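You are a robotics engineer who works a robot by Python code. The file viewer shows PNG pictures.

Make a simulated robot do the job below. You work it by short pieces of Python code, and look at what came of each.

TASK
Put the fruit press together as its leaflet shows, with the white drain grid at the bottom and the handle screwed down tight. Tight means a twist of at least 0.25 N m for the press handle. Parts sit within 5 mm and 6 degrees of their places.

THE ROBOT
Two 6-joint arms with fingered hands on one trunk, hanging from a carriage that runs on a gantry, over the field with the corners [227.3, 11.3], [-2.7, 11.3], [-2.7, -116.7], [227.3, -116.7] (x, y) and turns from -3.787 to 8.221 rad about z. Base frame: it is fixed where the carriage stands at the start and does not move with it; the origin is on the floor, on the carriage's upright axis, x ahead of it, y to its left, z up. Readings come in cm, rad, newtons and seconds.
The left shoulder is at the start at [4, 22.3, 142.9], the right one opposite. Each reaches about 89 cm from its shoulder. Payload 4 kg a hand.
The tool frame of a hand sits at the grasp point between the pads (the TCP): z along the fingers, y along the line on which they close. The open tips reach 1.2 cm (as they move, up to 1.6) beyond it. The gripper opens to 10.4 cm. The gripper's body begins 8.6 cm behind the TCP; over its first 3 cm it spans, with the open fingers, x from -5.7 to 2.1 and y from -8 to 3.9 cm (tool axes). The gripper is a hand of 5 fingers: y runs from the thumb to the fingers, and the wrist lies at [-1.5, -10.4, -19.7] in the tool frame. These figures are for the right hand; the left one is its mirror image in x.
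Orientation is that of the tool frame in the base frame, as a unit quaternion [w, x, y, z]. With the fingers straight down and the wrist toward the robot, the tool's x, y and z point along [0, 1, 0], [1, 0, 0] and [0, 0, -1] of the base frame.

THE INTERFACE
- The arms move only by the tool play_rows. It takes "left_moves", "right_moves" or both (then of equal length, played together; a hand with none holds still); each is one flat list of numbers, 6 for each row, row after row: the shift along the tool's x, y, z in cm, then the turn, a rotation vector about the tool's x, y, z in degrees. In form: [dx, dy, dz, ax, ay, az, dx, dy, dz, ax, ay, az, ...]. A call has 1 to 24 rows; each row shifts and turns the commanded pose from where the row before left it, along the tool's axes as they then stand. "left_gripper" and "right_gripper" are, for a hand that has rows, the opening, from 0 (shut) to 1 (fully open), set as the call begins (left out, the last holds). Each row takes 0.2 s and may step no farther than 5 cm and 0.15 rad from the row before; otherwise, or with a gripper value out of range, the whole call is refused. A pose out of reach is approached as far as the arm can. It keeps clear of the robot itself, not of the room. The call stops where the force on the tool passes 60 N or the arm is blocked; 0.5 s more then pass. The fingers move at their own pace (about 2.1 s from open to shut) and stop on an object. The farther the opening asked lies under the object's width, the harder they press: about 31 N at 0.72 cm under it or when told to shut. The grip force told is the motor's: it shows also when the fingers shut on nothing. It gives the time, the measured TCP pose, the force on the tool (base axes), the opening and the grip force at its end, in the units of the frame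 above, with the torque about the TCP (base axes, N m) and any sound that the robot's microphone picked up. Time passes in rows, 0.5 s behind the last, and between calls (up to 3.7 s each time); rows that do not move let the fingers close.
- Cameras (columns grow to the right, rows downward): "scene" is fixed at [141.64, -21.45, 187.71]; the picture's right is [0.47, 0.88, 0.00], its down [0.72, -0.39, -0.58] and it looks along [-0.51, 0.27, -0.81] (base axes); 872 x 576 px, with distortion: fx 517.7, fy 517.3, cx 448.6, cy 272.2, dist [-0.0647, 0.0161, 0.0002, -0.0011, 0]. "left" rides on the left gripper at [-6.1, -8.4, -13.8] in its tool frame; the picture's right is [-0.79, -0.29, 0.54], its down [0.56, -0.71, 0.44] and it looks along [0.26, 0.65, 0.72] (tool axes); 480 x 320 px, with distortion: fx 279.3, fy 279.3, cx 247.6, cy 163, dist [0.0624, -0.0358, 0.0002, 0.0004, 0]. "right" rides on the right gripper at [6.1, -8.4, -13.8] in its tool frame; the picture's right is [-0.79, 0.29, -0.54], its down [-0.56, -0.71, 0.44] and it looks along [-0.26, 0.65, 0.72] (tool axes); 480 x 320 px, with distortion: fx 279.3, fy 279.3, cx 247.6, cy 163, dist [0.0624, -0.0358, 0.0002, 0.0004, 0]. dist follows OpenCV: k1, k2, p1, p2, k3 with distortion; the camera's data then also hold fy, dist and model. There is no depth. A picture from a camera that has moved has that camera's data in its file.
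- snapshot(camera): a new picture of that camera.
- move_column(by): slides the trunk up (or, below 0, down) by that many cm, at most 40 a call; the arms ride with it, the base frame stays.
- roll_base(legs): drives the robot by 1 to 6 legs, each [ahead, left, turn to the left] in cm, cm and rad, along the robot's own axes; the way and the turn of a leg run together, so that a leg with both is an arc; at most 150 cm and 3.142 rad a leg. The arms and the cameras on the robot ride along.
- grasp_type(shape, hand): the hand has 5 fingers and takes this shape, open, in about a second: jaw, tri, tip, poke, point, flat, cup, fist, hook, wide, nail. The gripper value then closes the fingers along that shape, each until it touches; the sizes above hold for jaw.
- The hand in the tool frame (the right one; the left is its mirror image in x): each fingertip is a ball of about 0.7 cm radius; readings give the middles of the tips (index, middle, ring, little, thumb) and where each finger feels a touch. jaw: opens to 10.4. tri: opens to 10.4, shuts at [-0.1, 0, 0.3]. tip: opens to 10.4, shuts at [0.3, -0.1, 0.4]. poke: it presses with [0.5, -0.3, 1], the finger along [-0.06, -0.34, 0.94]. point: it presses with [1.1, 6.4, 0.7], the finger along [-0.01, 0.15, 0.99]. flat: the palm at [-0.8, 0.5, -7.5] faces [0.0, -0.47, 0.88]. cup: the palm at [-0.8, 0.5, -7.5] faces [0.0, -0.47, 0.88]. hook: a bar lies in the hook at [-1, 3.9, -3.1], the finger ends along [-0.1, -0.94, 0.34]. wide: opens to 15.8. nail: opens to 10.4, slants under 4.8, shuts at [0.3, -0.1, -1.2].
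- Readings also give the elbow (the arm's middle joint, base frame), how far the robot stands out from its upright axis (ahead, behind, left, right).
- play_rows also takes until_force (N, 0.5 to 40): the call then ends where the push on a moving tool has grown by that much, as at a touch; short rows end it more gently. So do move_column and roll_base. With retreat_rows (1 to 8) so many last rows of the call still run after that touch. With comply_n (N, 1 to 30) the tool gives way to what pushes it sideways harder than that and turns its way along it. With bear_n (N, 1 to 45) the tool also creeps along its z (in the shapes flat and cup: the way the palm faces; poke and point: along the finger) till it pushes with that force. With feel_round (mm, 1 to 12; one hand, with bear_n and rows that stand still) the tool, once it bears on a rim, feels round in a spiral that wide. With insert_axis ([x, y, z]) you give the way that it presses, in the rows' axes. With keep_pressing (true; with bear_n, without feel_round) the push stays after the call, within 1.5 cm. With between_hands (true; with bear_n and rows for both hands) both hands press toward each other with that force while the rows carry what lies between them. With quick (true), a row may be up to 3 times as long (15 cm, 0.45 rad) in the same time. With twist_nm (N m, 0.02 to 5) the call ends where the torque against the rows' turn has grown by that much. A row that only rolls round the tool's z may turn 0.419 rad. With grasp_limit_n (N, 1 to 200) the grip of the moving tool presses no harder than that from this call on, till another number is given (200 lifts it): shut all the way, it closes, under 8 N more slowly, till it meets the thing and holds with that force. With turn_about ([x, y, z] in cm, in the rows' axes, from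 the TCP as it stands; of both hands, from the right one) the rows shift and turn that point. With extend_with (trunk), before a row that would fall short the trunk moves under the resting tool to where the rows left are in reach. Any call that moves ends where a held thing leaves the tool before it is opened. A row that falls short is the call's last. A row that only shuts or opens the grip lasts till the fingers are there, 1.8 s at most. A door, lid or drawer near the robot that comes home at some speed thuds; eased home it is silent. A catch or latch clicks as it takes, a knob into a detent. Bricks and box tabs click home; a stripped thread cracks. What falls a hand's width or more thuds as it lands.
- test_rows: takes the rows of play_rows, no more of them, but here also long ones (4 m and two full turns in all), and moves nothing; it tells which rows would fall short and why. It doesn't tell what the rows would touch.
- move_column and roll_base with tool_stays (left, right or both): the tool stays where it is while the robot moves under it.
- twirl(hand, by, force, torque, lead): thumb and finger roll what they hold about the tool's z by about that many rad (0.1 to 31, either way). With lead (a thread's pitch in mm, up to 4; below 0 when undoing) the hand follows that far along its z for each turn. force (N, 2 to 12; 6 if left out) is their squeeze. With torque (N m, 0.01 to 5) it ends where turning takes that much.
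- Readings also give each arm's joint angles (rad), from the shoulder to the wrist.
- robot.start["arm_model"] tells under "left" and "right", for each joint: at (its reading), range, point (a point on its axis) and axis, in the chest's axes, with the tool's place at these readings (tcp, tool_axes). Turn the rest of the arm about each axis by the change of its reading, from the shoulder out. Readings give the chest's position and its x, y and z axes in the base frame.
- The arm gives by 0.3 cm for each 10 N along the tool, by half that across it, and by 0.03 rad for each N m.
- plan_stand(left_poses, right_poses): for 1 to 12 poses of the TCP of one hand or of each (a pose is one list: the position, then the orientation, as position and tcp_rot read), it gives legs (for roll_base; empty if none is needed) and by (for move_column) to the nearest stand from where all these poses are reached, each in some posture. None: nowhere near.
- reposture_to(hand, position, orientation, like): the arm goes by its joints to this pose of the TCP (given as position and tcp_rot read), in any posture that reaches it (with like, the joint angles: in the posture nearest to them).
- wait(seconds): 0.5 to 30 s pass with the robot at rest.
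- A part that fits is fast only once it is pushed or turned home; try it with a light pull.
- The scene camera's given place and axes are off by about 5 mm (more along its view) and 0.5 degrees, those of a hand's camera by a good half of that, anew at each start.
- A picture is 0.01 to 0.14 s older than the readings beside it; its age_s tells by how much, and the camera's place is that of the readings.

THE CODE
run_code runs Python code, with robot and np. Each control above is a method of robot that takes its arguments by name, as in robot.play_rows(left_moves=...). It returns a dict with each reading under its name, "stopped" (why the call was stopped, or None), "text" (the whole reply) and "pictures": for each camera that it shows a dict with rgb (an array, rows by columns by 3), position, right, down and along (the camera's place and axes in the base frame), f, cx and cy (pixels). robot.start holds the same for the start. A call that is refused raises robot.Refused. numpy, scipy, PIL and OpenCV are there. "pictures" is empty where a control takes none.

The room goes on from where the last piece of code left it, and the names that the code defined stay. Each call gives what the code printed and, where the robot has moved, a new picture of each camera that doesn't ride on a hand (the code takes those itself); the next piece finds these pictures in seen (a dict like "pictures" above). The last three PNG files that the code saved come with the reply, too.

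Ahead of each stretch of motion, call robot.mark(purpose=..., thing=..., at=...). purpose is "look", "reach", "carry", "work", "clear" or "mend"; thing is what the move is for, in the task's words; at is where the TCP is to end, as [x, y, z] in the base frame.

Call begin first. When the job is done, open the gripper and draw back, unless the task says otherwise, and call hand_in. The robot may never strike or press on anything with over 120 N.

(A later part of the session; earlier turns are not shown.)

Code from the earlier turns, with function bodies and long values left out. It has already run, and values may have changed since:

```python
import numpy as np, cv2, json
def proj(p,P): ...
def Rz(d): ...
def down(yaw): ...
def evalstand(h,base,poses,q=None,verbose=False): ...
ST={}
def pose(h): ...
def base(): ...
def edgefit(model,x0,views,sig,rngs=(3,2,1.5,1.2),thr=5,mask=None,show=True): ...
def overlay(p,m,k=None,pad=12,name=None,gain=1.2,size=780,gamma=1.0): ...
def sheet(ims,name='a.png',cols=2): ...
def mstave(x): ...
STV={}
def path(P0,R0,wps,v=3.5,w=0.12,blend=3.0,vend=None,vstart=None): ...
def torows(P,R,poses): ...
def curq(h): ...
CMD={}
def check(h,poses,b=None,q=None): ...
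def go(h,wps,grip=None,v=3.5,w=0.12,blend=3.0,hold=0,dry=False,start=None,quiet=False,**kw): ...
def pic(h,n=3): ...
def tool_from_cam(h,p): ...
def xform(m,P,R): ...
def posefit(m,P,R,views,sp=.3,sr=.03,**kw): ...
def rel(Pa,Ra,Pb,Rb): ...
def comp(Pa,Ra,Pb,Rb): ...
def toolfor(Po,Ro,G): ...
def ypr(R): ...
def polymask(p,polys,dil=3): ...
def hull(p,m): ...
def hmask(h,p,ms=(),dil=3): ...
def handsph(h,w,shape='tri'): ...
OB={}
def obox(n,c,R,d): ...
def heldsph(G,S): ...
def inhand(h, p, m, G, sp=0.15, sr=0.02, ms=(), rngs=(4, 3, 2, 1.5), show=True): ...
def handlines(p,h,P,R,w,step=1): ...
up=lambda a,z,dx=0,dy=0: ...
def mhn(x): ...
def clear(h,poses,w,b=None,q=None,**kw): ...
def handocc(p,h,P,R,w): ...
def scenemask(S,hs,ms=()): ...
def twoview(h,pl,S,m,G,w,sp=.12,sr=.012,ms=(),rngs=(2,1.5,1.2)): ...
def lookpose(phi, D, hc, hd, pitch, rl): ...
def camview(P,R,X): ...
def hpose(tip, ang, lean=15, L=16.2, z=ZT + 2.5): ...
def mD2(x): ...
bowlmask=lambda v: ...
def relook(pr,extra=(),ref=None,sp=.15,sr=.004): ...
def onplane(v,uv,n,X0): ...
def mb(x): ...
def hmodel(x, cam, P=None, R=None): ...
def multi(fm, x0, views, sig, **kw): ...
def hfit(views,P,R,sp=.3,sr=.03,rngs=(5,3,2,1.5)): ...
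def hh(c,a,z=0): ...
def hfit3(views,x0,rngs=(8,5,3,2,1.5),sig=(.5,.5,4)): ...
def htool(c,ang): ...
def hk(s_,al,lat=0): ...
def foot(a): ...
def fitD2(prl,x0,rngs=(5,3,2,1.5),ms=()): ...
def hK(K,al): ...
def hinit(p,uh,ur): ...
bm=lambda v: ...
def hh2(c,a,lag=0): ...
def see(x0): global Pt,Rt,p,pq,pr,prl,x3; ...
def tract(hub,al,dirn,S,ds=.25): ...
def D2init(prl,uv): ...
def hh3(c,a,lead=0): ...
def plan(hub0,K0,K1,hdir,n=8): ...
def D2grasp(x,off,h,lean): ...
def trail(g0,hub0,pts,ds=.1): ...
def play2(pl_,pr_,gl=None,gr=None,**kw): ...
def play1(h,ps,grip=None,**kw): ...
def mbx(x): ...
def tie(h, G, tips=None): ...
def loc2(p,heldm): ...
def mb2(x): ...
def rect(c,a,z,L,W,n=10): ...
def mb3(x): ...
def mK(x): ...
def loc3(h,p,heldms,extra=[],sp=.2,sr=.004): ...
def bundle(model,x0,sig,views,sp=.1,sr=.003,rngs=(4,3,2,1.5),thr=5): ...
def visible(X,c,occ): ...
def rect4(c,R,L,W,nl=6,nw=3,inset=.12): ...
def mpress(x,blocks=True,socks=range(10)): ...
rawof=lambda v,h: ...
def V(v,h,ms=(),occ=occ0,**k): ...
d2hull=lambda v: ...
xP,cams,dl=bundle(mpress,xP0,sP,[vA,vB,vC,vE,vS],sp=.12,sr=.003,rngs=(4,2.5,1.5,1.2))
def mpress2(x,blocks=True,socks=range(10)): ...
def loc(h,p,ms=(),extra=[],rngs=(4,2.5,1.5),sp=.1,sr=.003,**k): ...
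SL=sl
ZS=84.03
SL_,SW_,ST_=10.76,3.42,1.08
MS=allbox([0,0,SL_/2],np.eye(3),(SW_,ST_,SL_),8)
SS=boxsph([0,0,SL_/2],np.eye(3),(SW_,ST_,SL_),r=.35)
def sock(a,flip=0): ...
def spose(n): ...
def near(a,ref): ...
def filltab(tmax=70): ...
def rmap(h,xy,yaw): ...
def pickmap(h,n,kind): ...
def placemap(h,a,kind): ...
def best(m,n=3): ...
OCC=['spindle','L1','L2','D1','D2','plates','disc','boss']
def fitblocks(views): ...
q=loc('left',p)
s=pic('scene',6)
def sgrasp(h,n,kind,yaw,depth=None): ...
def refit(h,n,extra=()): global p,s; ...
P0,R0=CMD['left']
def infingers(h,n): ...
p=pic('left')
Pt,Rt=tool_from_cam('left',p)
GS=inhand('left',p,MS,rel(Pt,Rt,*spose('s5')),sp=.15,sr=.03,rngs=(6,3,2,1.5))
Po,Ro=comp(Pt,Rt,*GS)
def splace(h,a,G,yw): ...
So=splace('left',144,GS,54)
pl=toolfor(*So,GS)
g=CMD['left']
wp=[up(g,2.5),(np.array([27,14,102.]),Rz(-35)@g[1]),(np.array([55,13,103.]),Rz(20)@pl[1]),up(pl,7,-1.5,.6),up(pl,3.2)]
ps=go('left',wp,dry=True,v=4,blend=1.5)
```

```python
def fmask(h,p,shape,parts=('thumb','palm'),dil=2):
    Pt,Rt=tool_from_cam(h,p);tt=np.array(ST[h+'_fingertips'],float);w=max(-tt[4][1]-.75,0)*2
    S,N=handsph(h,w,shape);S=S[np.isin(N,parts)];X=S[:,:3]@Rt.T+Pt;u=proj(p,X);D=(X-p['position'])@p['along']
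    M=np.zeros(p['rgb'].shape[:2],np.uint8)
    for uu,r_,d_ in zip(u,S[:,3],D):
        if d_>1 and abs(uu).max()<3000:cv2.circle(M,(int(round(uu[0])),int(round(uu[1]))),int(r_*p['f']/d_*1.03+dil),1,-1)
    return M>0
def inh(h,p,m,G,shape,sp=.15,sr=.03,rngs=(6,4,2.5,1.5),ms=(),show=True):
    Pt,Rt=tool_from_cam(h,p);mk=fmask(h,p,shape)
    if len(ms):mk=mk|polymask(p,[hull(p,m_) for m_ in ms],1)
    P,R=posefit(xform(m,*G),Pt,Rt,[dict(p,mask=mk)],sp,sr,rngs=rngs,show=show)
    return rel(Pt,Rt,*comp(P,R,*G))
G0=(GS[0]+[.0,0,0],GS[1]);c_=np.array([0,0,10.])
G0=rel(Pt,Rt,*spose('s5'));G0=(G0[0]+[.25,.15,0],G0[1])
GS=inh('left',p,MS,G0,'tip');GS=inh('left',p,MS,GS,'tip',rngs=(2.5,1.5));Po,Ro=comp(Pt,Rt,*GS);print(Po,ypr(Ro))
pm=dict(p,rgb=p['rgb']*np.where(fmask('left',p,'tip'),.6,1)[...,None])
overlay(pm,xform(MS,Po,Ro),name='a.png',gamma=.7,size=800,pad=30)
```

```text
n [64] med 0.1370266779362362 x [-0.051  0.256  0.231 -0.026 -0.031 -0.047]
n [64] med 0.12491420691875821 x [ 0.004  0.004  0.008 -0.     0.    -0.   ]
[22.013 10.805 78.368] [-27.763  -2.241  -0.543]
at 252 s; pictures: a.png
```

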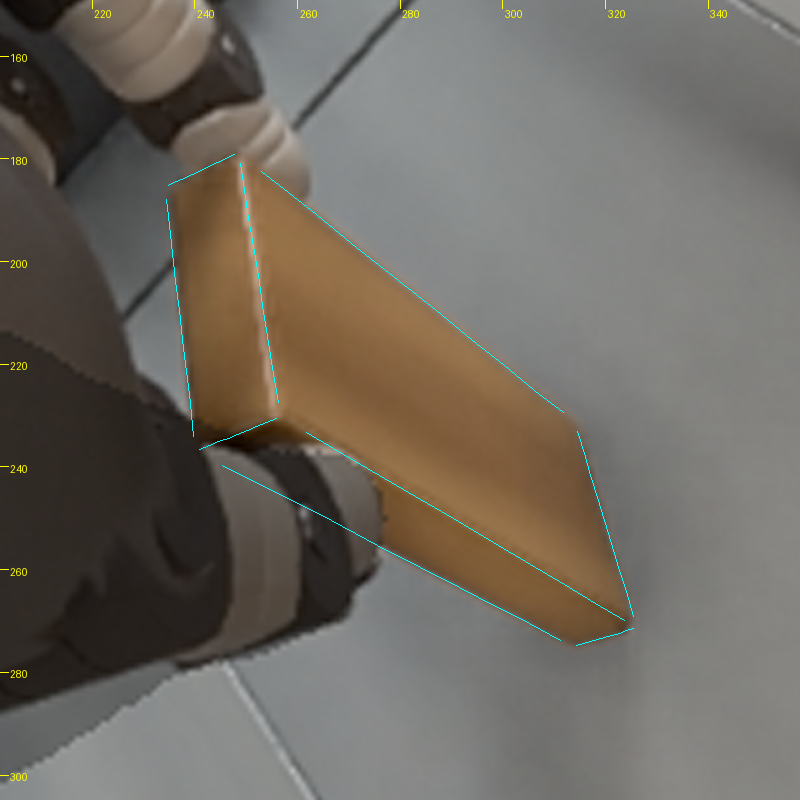

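```python
OB.pop('s5');So=splace('left',144,GS,54);pl=toolfor(*So,GS);g=CMD['left']
wp=[up(g,2.5),(np.array([27,15,102.]),Rz(-35)@g[1]),(np.array([55,14,103.]),Rz(20)@pl[1]),up(pl,7,-1.5,.8),up(pl,3.3,-.2,.15)]
robot.mark(purpose='carry',thing='stave 1 (left half)',at=list(np.round(pl[0],1)))
r=go('left',wp,v=4,blend=1.5)
def aim(h,G,shape,So,w,ms=(),two=True,name='a.png'):
    global p,s,q
    p=pic(h);s=pic('scene')
    G=inh(h,p,MS,G,shape,sp=.1,sr=.03);Pt,Rt=tool_from_cam(h,p);held=xform(MS,*comp(Pt,Rt,*G))
    q=loc(h,p,[held]+list(ms));Pt,Rt=tool_from_cam(h,q);Po,Ro=comp(Pt,Rt,*G)
    sl=dict(SL,rgb=s['rgb']);sl.pop('g',None)
    print('one view: foot',(So[1].T@(Po-So[0])).round(2),'ypr',ypr(So[1].T@Ro).round(1))
    if two:
        vs_=scenemask(sl,[(h,Pt,Rt,w)],());Pf,Rf=visfit(MS,Po,Ro,[dict(q,mask=fmask(h,q,shape),occ=OCC),dict(vs_,occ=OCC)])
        print('two view: foot',(So[1].T@(Pf-So[0])).round(2),'ypr',ypr(So[1].T@Rf).round(1));Po,Ro=Pf,Rf
    mm=xform(MS,Po,Ro)+rect4(So[0]+[0,0,xP[6]-ZS],So[1],xP[5],xP[4])
    sheet([overlay(q,mm,gamma=.7,size=800,pad=15),overlay(sl,mm,gamma=.7,size=800,pad=8)],name)
    return (Pt,Rt),rel(Pt,Rt,Po,Ro)
def visfit(m,P,R,views,sp=.15,sr=.015,rngs=(2.5,1.5,1.2)):
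    return posefit(m,P,R,views,sp,sr,rngs=rngs,mask=lambda vi,u,Pm:visible(Pm,views[vi]['position'],views[vi].get('occ',())))
T_,GS=aim('left',GS,'tip',So,3.4)
```

```text
left t 256.1 P [66.27 14.51 96.83] yaw 63.9 z-axis [ 0.033  0.037 -0.999] F [0.8, -0.1, -0.6] T [0.01, 0.01, 0.01] w 3.06 g 14.9 stopped: None
    left_touch: [[-0.68, 1.83, 0.4], -, -, -, [0.05, -1.74, 0.28]]
    left joints allow a turn about the tool's z of: [1.745, -2.094]
n [64] med 0.1443580885710222 x [ 0.011 -0.028 -0.032 -0.005 -0.01   0.007]
n [102] med 0.225
cam shift [-0.006 -0.09  -0.037 -0.001  0.     0.002]
one view: foot [ 0.13 -0.25  3.03] ypr [0.6 0.4 0.4]
n [63, 33] med 0.16748286420102723 x [ 0.001  0.007 -0.007  0.    -0.    -0.001]
two view: foot [ 0.12 -0.25  3.03] ypr [0.5 0.4 0.4]
at 256 s; pictures: scene, a.png
```

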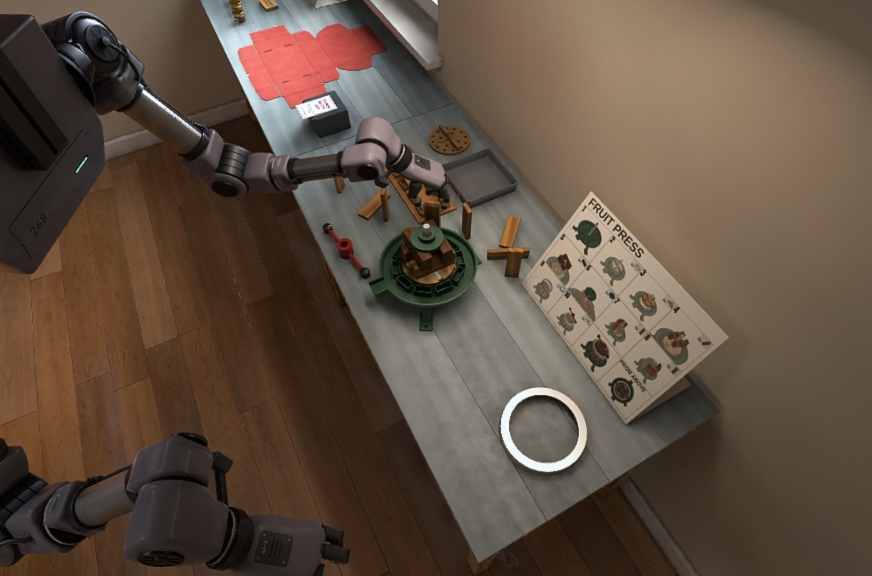

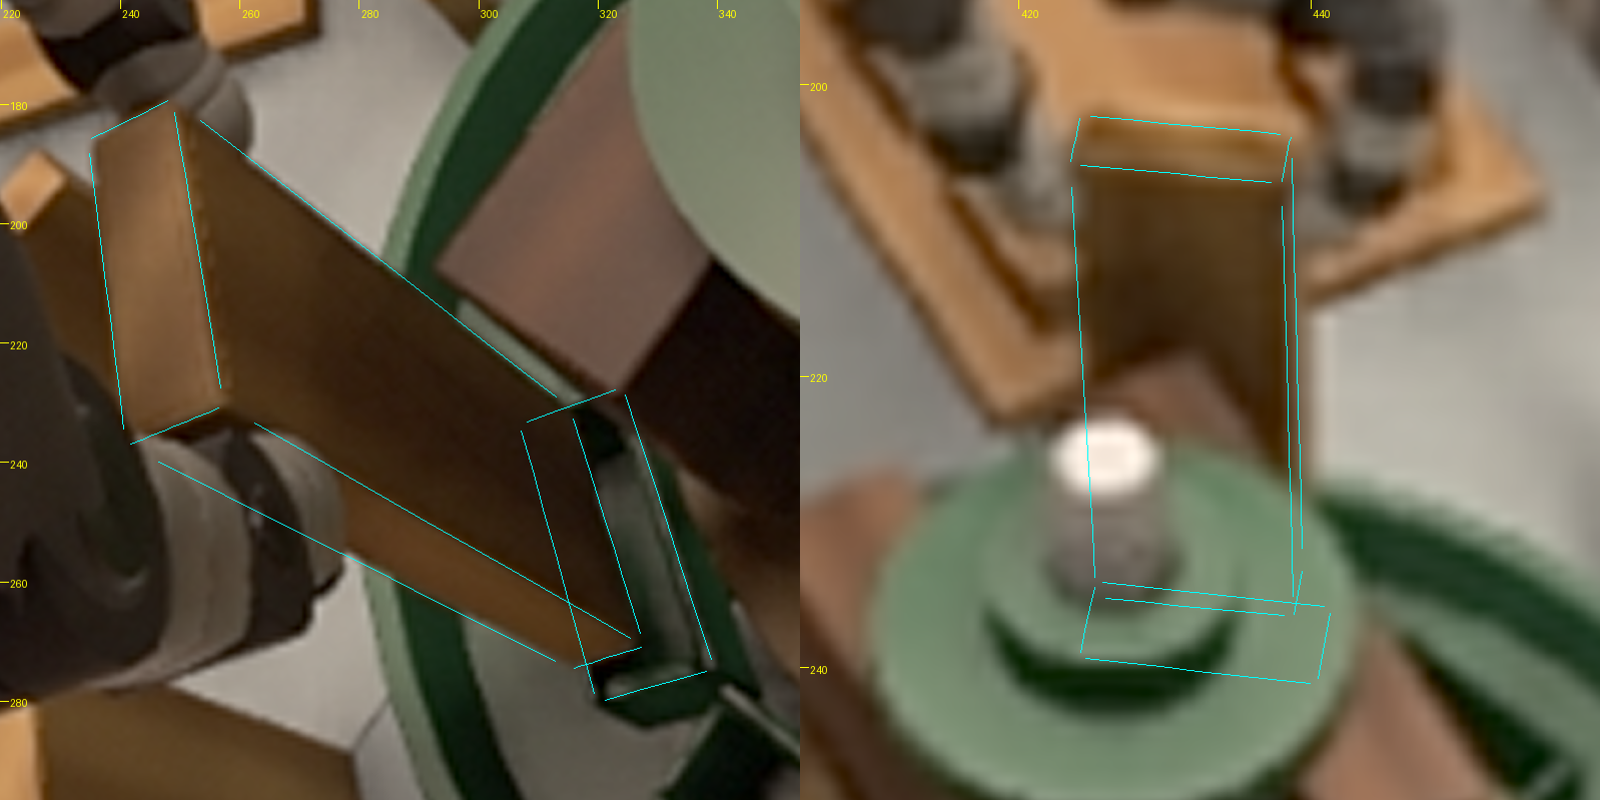

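```python
def insert(h,T_,G,So,F=5,v=.45,z1=2.4,z2=-.35):
    CMD[h]=T_;z0=pose(h)[0][2];h0=(comp(*T_,*G)[0][2]-ZS)
    a=toolfor(So[0]+[0,0,z1],So[1],G);b=toolfor(So[0]+[0,0,z2],So[1],G)
    ps=[a,a]+path(*a,[b],v=v);r=play1(h,ps,until_force=F);print('foot above floor by arm',round(h0-(z0-pose(h)[0][2]),2));print([l for l in r['text'].split('\n') if 'sound' in l or 'heard' in l or 'click' in l]);return r
r=insert('left',T_,GS,So)
T_,GS=aim('left',GS,'tip',So,3.4)
```

```text
left t 258.8 P [66.71 14.6  94.09] yaw 63.5 z-axis [ 0.022  0.034 -0.999] F [-0.5, -0.3, 1.3] T [-0.05, 0.04, -0.01] w 3.1 g 15.0 stopped: stopped in row 10 (left hand): the force on the tool changed by as much as was asked; the commanded pose now lies on the row's line, as far along as the tool got
    left_touch: [[-0.69, 1.82, 0.44], -, -, -, [-0.14, -1.77, 0.29]]
    left joints allow a turn about the tool's z of: [1.571, -1.92]
    stopped in row 10 (left hand): the force on the tool changed by as much as was asked; the commanded pose now lies on the row's line, as far along as the tool got
foot above floor by arm 0.29
[]
n [62] med 0.23789986075305194 x [ 0.004  0.102 -0.117  0.03  -0.    -0.002]
n [75] med 0.196
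cam shift [-0.039  0.055  0.11   0.001  0.002  0.001]
one view: foot [-0.34 -0.22  0.14] ypr [-0.2  1.1 -1. ]
n [57, 20] med 0.1825789338902661 x [ 0.009 -0.014  0.026  0.    -0.001 -0.003]
two view: foot [-0.33 -0.21  0.17] ypr [-0.4  1.1 -1. ]
at 259 s; pictures: scene, a.png
```

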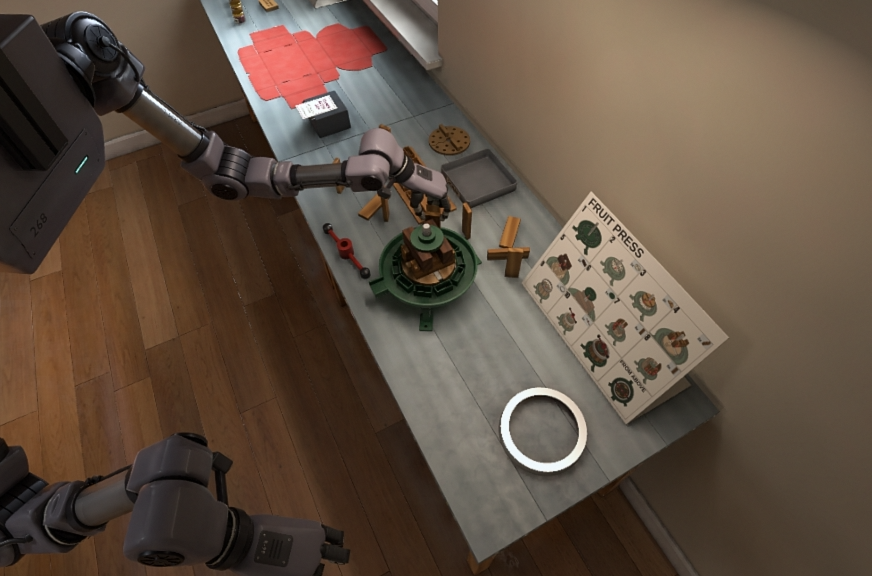

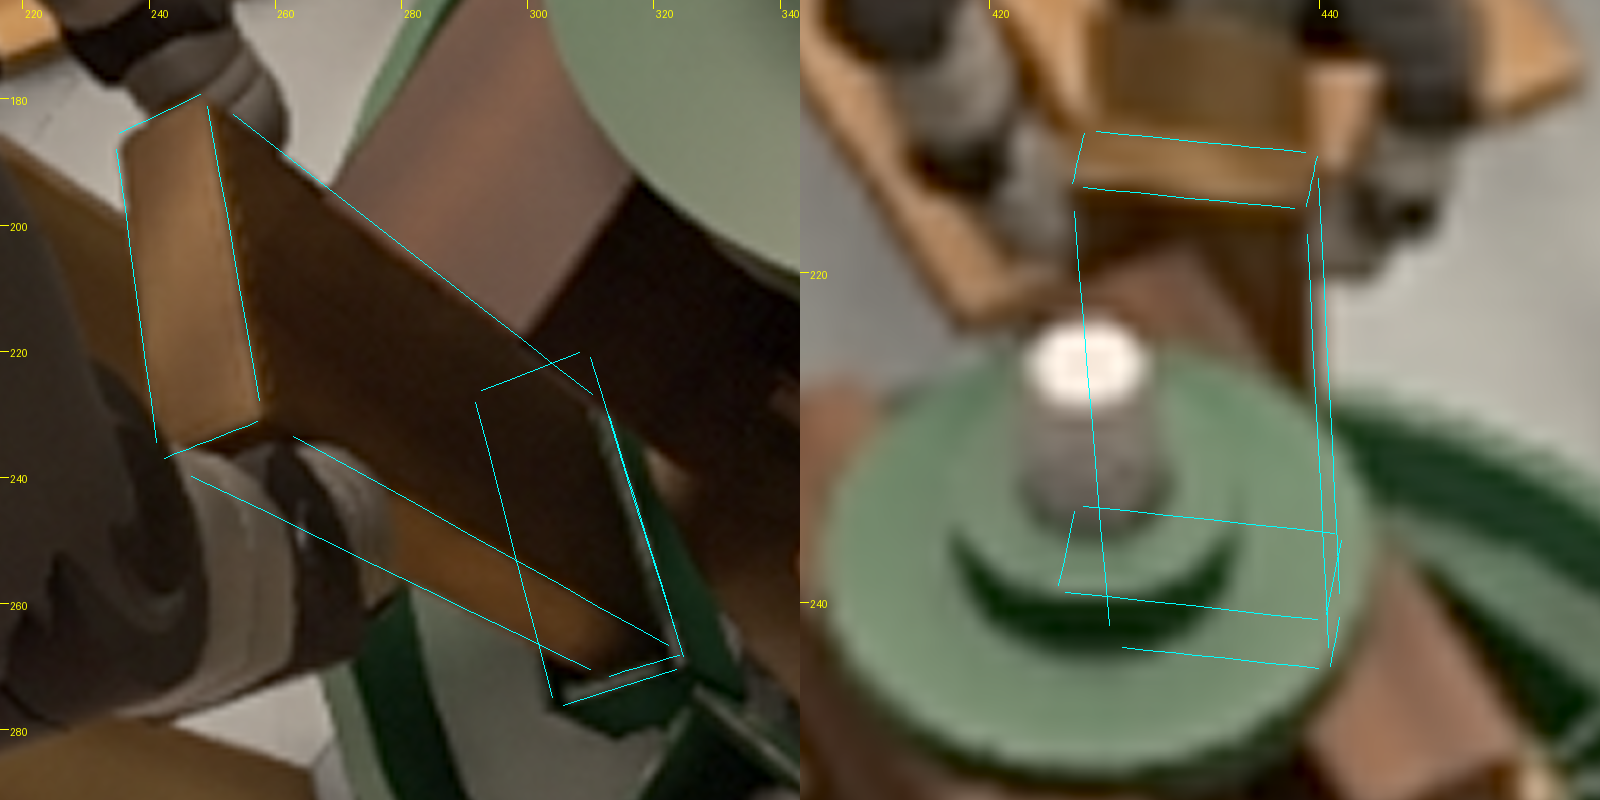

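```python
CMD.clear();P0,R0=pose('left');zc=T_[0][2]
r=go('left',[(P0+[0,0,-.7],R0)],v=.2,until_force=10);print(r['text'][-300:])
T_,GS=aim('left',GS,'tip',So,3.4);print('hand sank by camera',zc-T_[0][2])
```

```text
left t 260.5 P [66.74 14.64 94.04] yaw 63.5 z-axis [ 0.024  0.033 -0.999] F [-0.2, 0.2, 1.6] T [-0.05, 0.04, 0.0] w 3.19 g 14.5 stopped: stopped in row 6 (left hand): the force on the tool changed by as much as was asked; the commanded pose now lies on the row's line, as far along as the tool got
    left_touch: [[-0.63, 1.64, 0.32], -, -, -, [-0.09, -1.78, 0.26]]
    left joints allow a turn about the tool's z of: [1.571, -1.92]
    stopped in row 6 (left hand): the force on the tool changed by as much as was asked; the commanded pose now lies on the row's line, as far along as the tool got
.4, 41.4, 48.8]
chest position: [63.99, -53.79, 142.87]
chest axes: [[0.5435, 0.8394, 0.0], [-0.8394, 0.5435, 0.0001], [0.0, -0.0001, 1.0]]
stopped in row 6 (left hand): the force on the tool changed by as much as was asked; the commanded pose now lies on the row's line, as far along as the tool got
n [62] med 0.15659206694157435 x [-0.036  0.02  -0.038 -0.004  0.002  0.001]
n [75] med 0.222
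cam shift [-0.033  0.056  0.113  0.001  0.002  0.001]
one view: foot [-0.34 -0.24  0.09] ypr [-0.3  0.9 -0.9]
n [56, 22] med 0.17885021044761962 x [ 0.007 -0.026  0.066  0.002  0.    -0.002]
two view: foot [-0.32 -0.22  0.16] ypr [-0.4  1.  -1. ]
hand sank by camera 0.03988216203200068
at 260 s; pictures: scene, a.png
```

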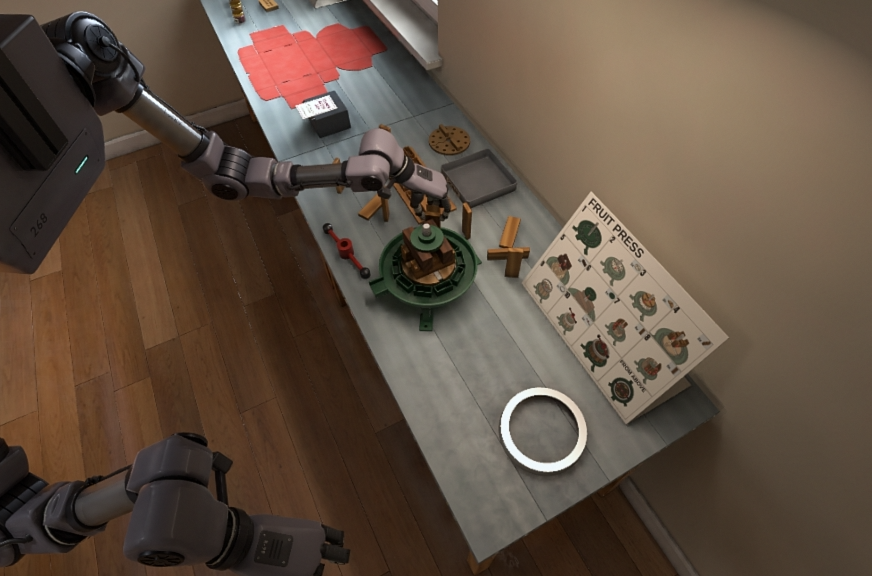

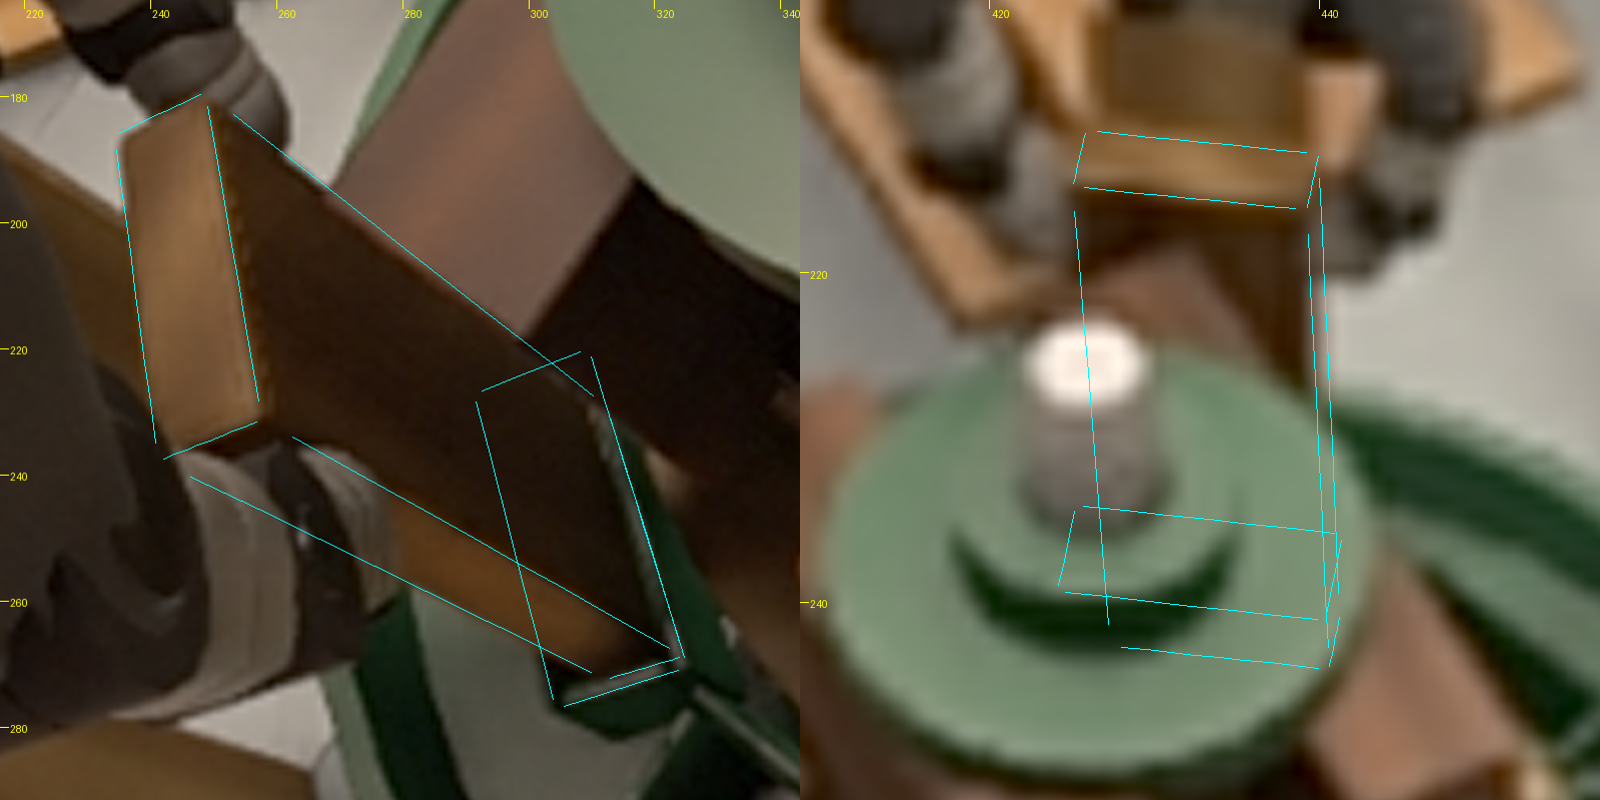

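```python
ZS=84.15
def placed(a):obox('k%d'%a,sock(a)[0]+[0,0,SL_/2],sock(a)[1],(SW_,ST_,SL_));OCC.append('k%d'%a)
CMD.clear();P0,R0=pose('left')
robot.mark(purpose='clear',thing='stave 1',at=list(np.round(P0+[0,0,4],1)))
r=go('left',[(P0+[0,0,.05],R0)],grip=.5,hold=3,quiet=True);placed(144)
for yw in(135,-45):
    g=sgrasp('left','s6','w',yw);G=rel(*g,*spose('s6'));pl=toolfor(*splace('left',216,G,126),G)
    print(yw,evalstand('left',base(),[up(g,6),g,up(g,14)],verbose=True)[0])
print(evalstand('left',base(),[up(pl,8),up(pl,3),pl],verbose=True)[0])
```

```text
[-0.476  0.795  1.882  0.072 -1.46   1.838] 0.55 0.24
[-0.377  0.611  1.671 -0.078 -1.325  1.736] 0.68 0.37
135 -1
[-0.065  1.039  1.275  1.679 -1.599 -1.968] 0.41 0.2
[ 0.093  0.862  1.027  1.456 -1.644 -2.123] 0.36 0.18
[-0.287  1.365  1.464  2.036 -1.437 -1.905] 0.57 0.12
-45 0.3034963021305191
[ 0.33  -0.194  1.548 -0.824 -1.684  1.208] 0.21 0.51
[ 0.289 -0.179  1.44  -0.804 -1.577  1.309] 0.22 0.48
[ 0.275 -0.169  1.363 -0.796 -1.51   1.372] 0.23 0.46
0.20713778639208028
at 262 s; pictures: scene
```

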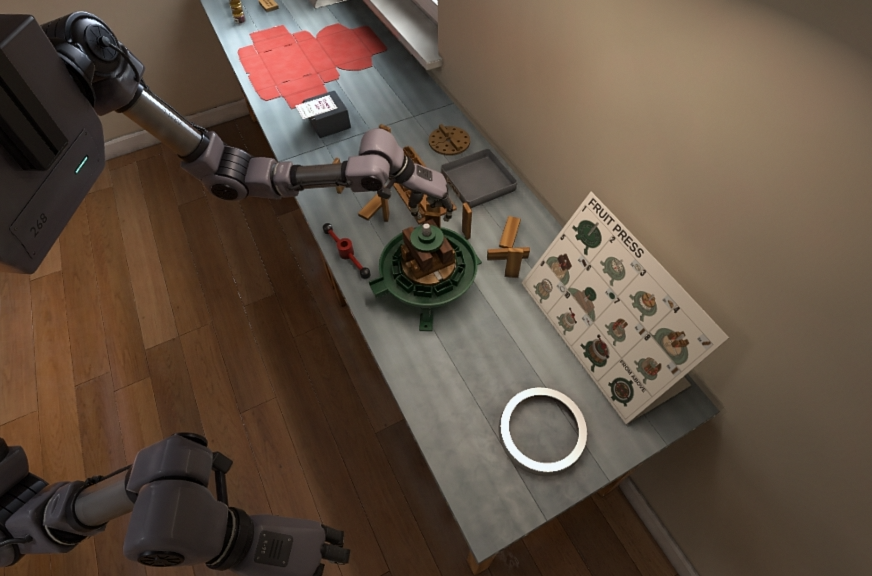

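```python
g=sgrasp('left','s6','w',STV['s6'][2]+180);P0,R0=CMD['left'];G=rel(*g,*spose('s6'));So=splace('left',216,G,126);pl=toolfor(*So,G)
wp=[(P0+[0,0,3.2],R0),(np.array([52,12,97.]),Rz(20)@R0),up(g,6,2,1),up(g,3.5)]
ps=go('left',wp,dry=True,v=4,blend=1.5);print(clear('left',ps[1:],5.4,shape='tip'))
wp2=[g,up(g,3),(np.array([42,3,96.5]),g[1]),(np.array([58,2,99.5]),pl[1]),up(pl,5,-1.2,-.9),up(pl,3.2)]
ps2=path(*wp[-1],wp2,v=4,blend=1.5);print(check('left',ps+ps2),clear('left',ps2[2:],3.4,shape='tip',skip=['s6'],extra=heldsph(G,SS),top=5))
rows=torows(P0,R0,[ps[2],ps[len(ps)//2],ps[-1],g,wp2[2],wp2[3],up(pl,3),pl]);print(robot.test_rows(left_moves=rows)['text'][:600])
```

```text
rows 16 ok True (np.float64(0.52), np.float64(0.29), array([-0.434,  0.709,  1.798,  0.003, -1.405,  1.779]))
[(1.81, 'k144', 'index', 0), (2.23, 's6', 'thumb', 14), (3.46, 'D2', 'index', 0), (5.36, 'D1', 'thumb', 0)]
(True, (np.float64(0.22), np.float64(0.29), array([ 0.289, -0.18 ,  1.448, -0.803, -1.578,  1.299]))) [(0.85, 'D1', 'held', 10), (1.19, 'plates', 'held', 10), (1.3, 'L1', 'held', 10), (1.4, 'sockets', 'held', 10), (2.95, 'bowl2', 'held', 10)]
every row is in reach
left fingertips at the last pose, as now bent (base frame): [[64.9, 7.9, 93.7], [66.1, 4.0, 98.8], [65.1, 2.7, 99.7], [64.1, 1.5, 100.4], [68.8, 2.5, 93.8]]
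at 262 s; pictures: scene
```

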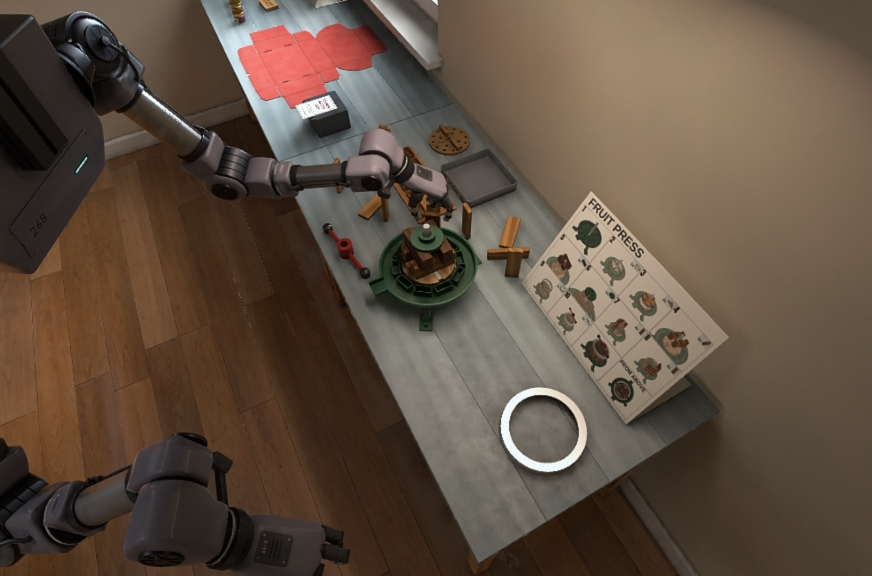

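```python
def refit(h,n,shape,rngs=(8,4,2,1.5)):
    global p
    p=pic(h);v=dict(p,mask=fmask(h,p,shape,parts=('thumb','palm','index','middle'),dil=1));x=STV[n].copy();x[3:]=[spose(n)[0][2],SW_,ST_,SL_]
    x1=edgefit(mstave,x,[v],[.4,.4,3,.003,.003,.003,.003],rngs=rngs);d=np.linalg.norm(x1[:2]-STV[n][:2]);STV[n]=x1
    overlay(p,mstave(x1),name='a.png',gamma=.7,size=700,pad=40);return d
def descend(h,n,kind,yaw,shape,grip):
    d=refit(h,n,shape)
    if d>.6:print('MOVED?',d);return False
    a=STV[n][2]+(90 if kind=='t' else 0);g=sgrasp(h,n,kind,near(a,yaw));CMD[h]=tool_from_cam(h,p)
    go(h,[up(g,2),g],v=1.5,blend=.5,grip=grip);d=refit(h,n,shape,rngs=(4,2,1.5));print(round(d,2),infingers(h,n));return d<.3
robot.mark(purpose='reach',thing='stave 2',at=list(np.round(g[0],1)))
r=go('left',wp,v=4,blend=1.5,grip=.54)
print(descend('left','s6','w',135,'tip',.47))
s=pic('scene');SLn=lambda s:{k:v for k,v in dict(SL,rgb=s['rgb']).items() if k!='g'}
Pk,Rk=visfit(MS,*sock(144),[dict(SLn(s),occ=[o for o in OCC if o!='k144'])],sp=.1,sr=.03);print(sock(144)[1].T@(Pk+Rk[:,2]*SL_-sock(144)[0]))
overlay(SLn(s),xform(MS,Pk,Rk),name='b.png',gamma=.7,size=600,pad=25)
```

```text
left t 266.0 P [31.64  1.77 91.63] yaw 141.8 z-axis [-0.005  0.002 -1.   ] F [0.2, 0.1, -0.6] T [-0.01, 0.05, -0.02] w 5.58 g 0.1 stopped: None
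    left joints allow a turn about the tool's z of: [6.283, -1.047]
n [53] med 0.25065962753368215 x [ 32.037   1.961 -45.961  78.121   3.421   1.081  10.761]
left t 267.3 P [31.51  1.67 88.04] yaw 142.0 z-axis [ 0.003 -0.005 -1.   ] F [-0.3, -0.4, -0.4] T [0.0, 0.02, 0.01] w 4.8 g 0.0 stopped: None
    left joints allow a turn about the tool's z of: [1.396, -1.745]
n [52] med 0.22877917439633336 x [ 32.173   1.812 -45.612  78.121   3.421   1.081  10.761]
0.2 [[-3.39, 0.02, 9.48], [0.32, -1.38, 14.59], [2.94, -0.05, 9.65]]
True
n [40] med 0.2803719421762949 x [-0.03   0.027  0.066 -0.004 -0.     0.006]
[-0.034 -0.064 10.825]
at 267 s; pictures: scene, a.png, b.png
```

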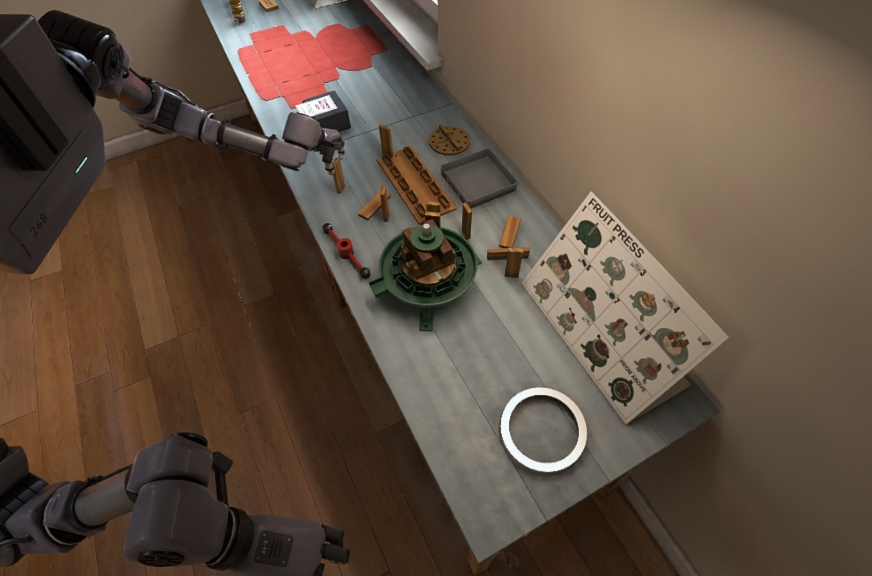

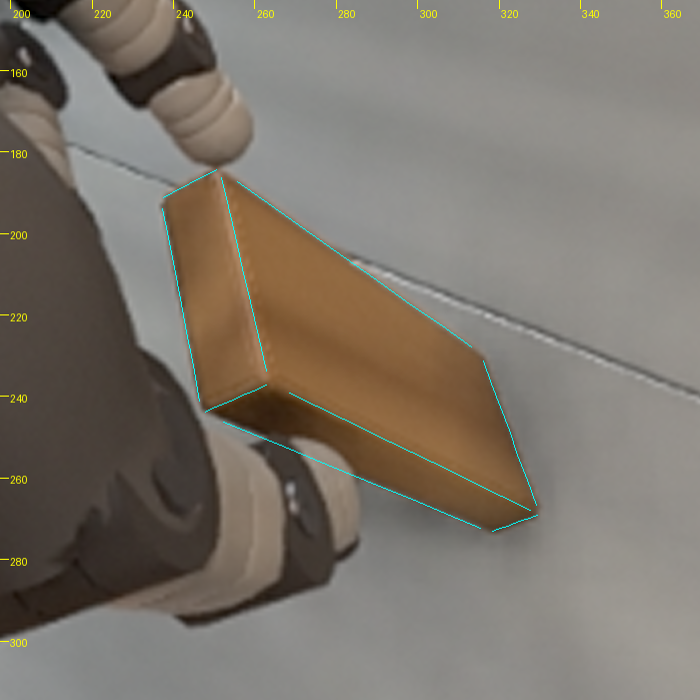

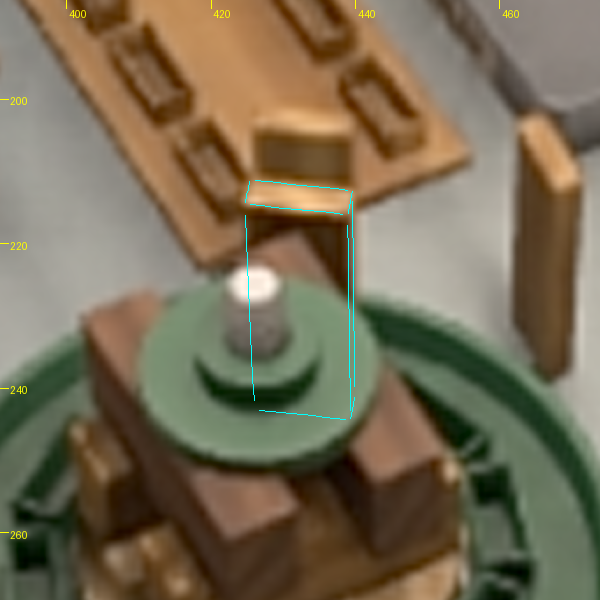

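```python
def grab(h,n,shape,lim=15,G0=None):
    global p
    go(h,[],grip=0,hold=4,grasp_limit_n=lim)
    p=pic(h);Pt,Rt=tool_from_cam(h,p);G=rel(Pt,Rt,*spose(n)) if G0 is None else G0
    G=inh(h,p,MS,G,shape,rngs=(8,5,3,2));G=inh(h,p,MS,G,shape,rngs=(2.5,1.5));Po,Ro=comp(Pt,Rt,*G);print(Po,ypr(Ro))
    overlay(p,xform(MS,Po,Ro),name='b.png',gamma=.7,size=600,pad=30);OB.pop(n,None);return G
Gprev=GS
GS=grab('left','s6','tip');print(GS[0],Gprev[0])
assert ST['left_width']>2.5 and ST['left_gripper_force']>8
So=splace('left',216,GS,126);pl=toolfor(*So,GS);g=CMD['left']
wp=[up(g,3),(np.array([42,3,96.5]),g[1]),(np.array([58,2,99.5]),pl[1]),up(pl,5.5,-1.3,-1),up(pl,3.2,-.2,-.15)]
ps=go('left',wp,dry=True,v=4,blend=1.5);c=clear('left',ps[1:],3.4,shape='tip',extra=heldsph(GS,SS),top=4);print(c);assert c[0][0]>.5
robot.mark(purpose='carry',thing='stave 2 (left half)',at=list(np.round(pl[0],1)))
r=go('left',wp,v=4,blend=1.5)
T_,GS=aim('left',GS,'tip',So,3.4)
```

```text
left t 269.4 P [31.52  1.69 88.06] yaw 142.0 z-axis [ 0.003 -0.005 -1.   ] F [0.4, -0.3, 0.4] T [-0.01, 0.0, 0.0] w 3.08 g 14.7 stopped: None
    left_mean force: [0.0, -0.06, 0.05]
    left_touch: [[-0.68, 1.86, 0.39], -, -, -, [-0.03, -1.77, 0.32]]
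    right_mean force: [0.0, -0.05, -0.2]
    left joints allow a turn about the tool's z of: [1.396, -1.745]
n [62] med 0.14041483132305027 x [-0.298  0.188  0.087 -0.032 -0.026 -0.061]
n [61] med 0.13149754256008384 x [-0.003  0.002 -0.004 -0.    -0.    -0.001]
[32.123  1.65  78.22 ] [-49.179  -2.341  -0.153]
[-0.21  -0.317  9.827] [-0.101 -0.066  9.807]
rows 12 ok True (np.float64(0.2), np.float64(0.31), array([ 0.286, -0.197,  1.418, -0.863, -1.579,  1.38 ]))
[(1.1, 'D1', 'held', 10), (1.38, 'plates', 'held', 10), (1.4, 'sockets', 'held', 10), (1.54, 'L1', 'held', 10)]
left t 272.0 P [65.71  4.13 98.64] yaw 137.3 z-axis [-0.018  0.027 -0.999] F [-0.9, -0.4, -0.6] T [-0.03, 0.02, -0.04] w 3.08 g 15.2 stopped: None
    left_touch: [[-0.75, 1.78, 0.38], -, -, -, [0.02, -1.78, 0.29]]
    left hand out of reach, approached as far as the arm can: row 11 (row 11: the arm would meet the robot's body; short by 0.6 cm and 0.0 rad)
    left joints allow a turn about the tool's z of: [3.142, -0.698]
n [64] med 0.19587313630998382 x [0.135 0.021 0.117 0.006 0.001 0.032]
n [119] med 0.218
cam shift [-0.047  0.101 -0.011  0.001  0.001  0.003]
one view: foot [ 0.07 -1.14  4.65] ypr [ 2.2  0.2 -0. ]
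n [65, 29] med 0.18167968300842005 x [ 0.007 -0.004  0.026 -0.     0.001 -0.   ]
two view: foot [ 0.08 -1.13  4.67] ypr [ 2.2  0.2 -0.1]
at 272 s; pictures: scene, b.png, a.png
```

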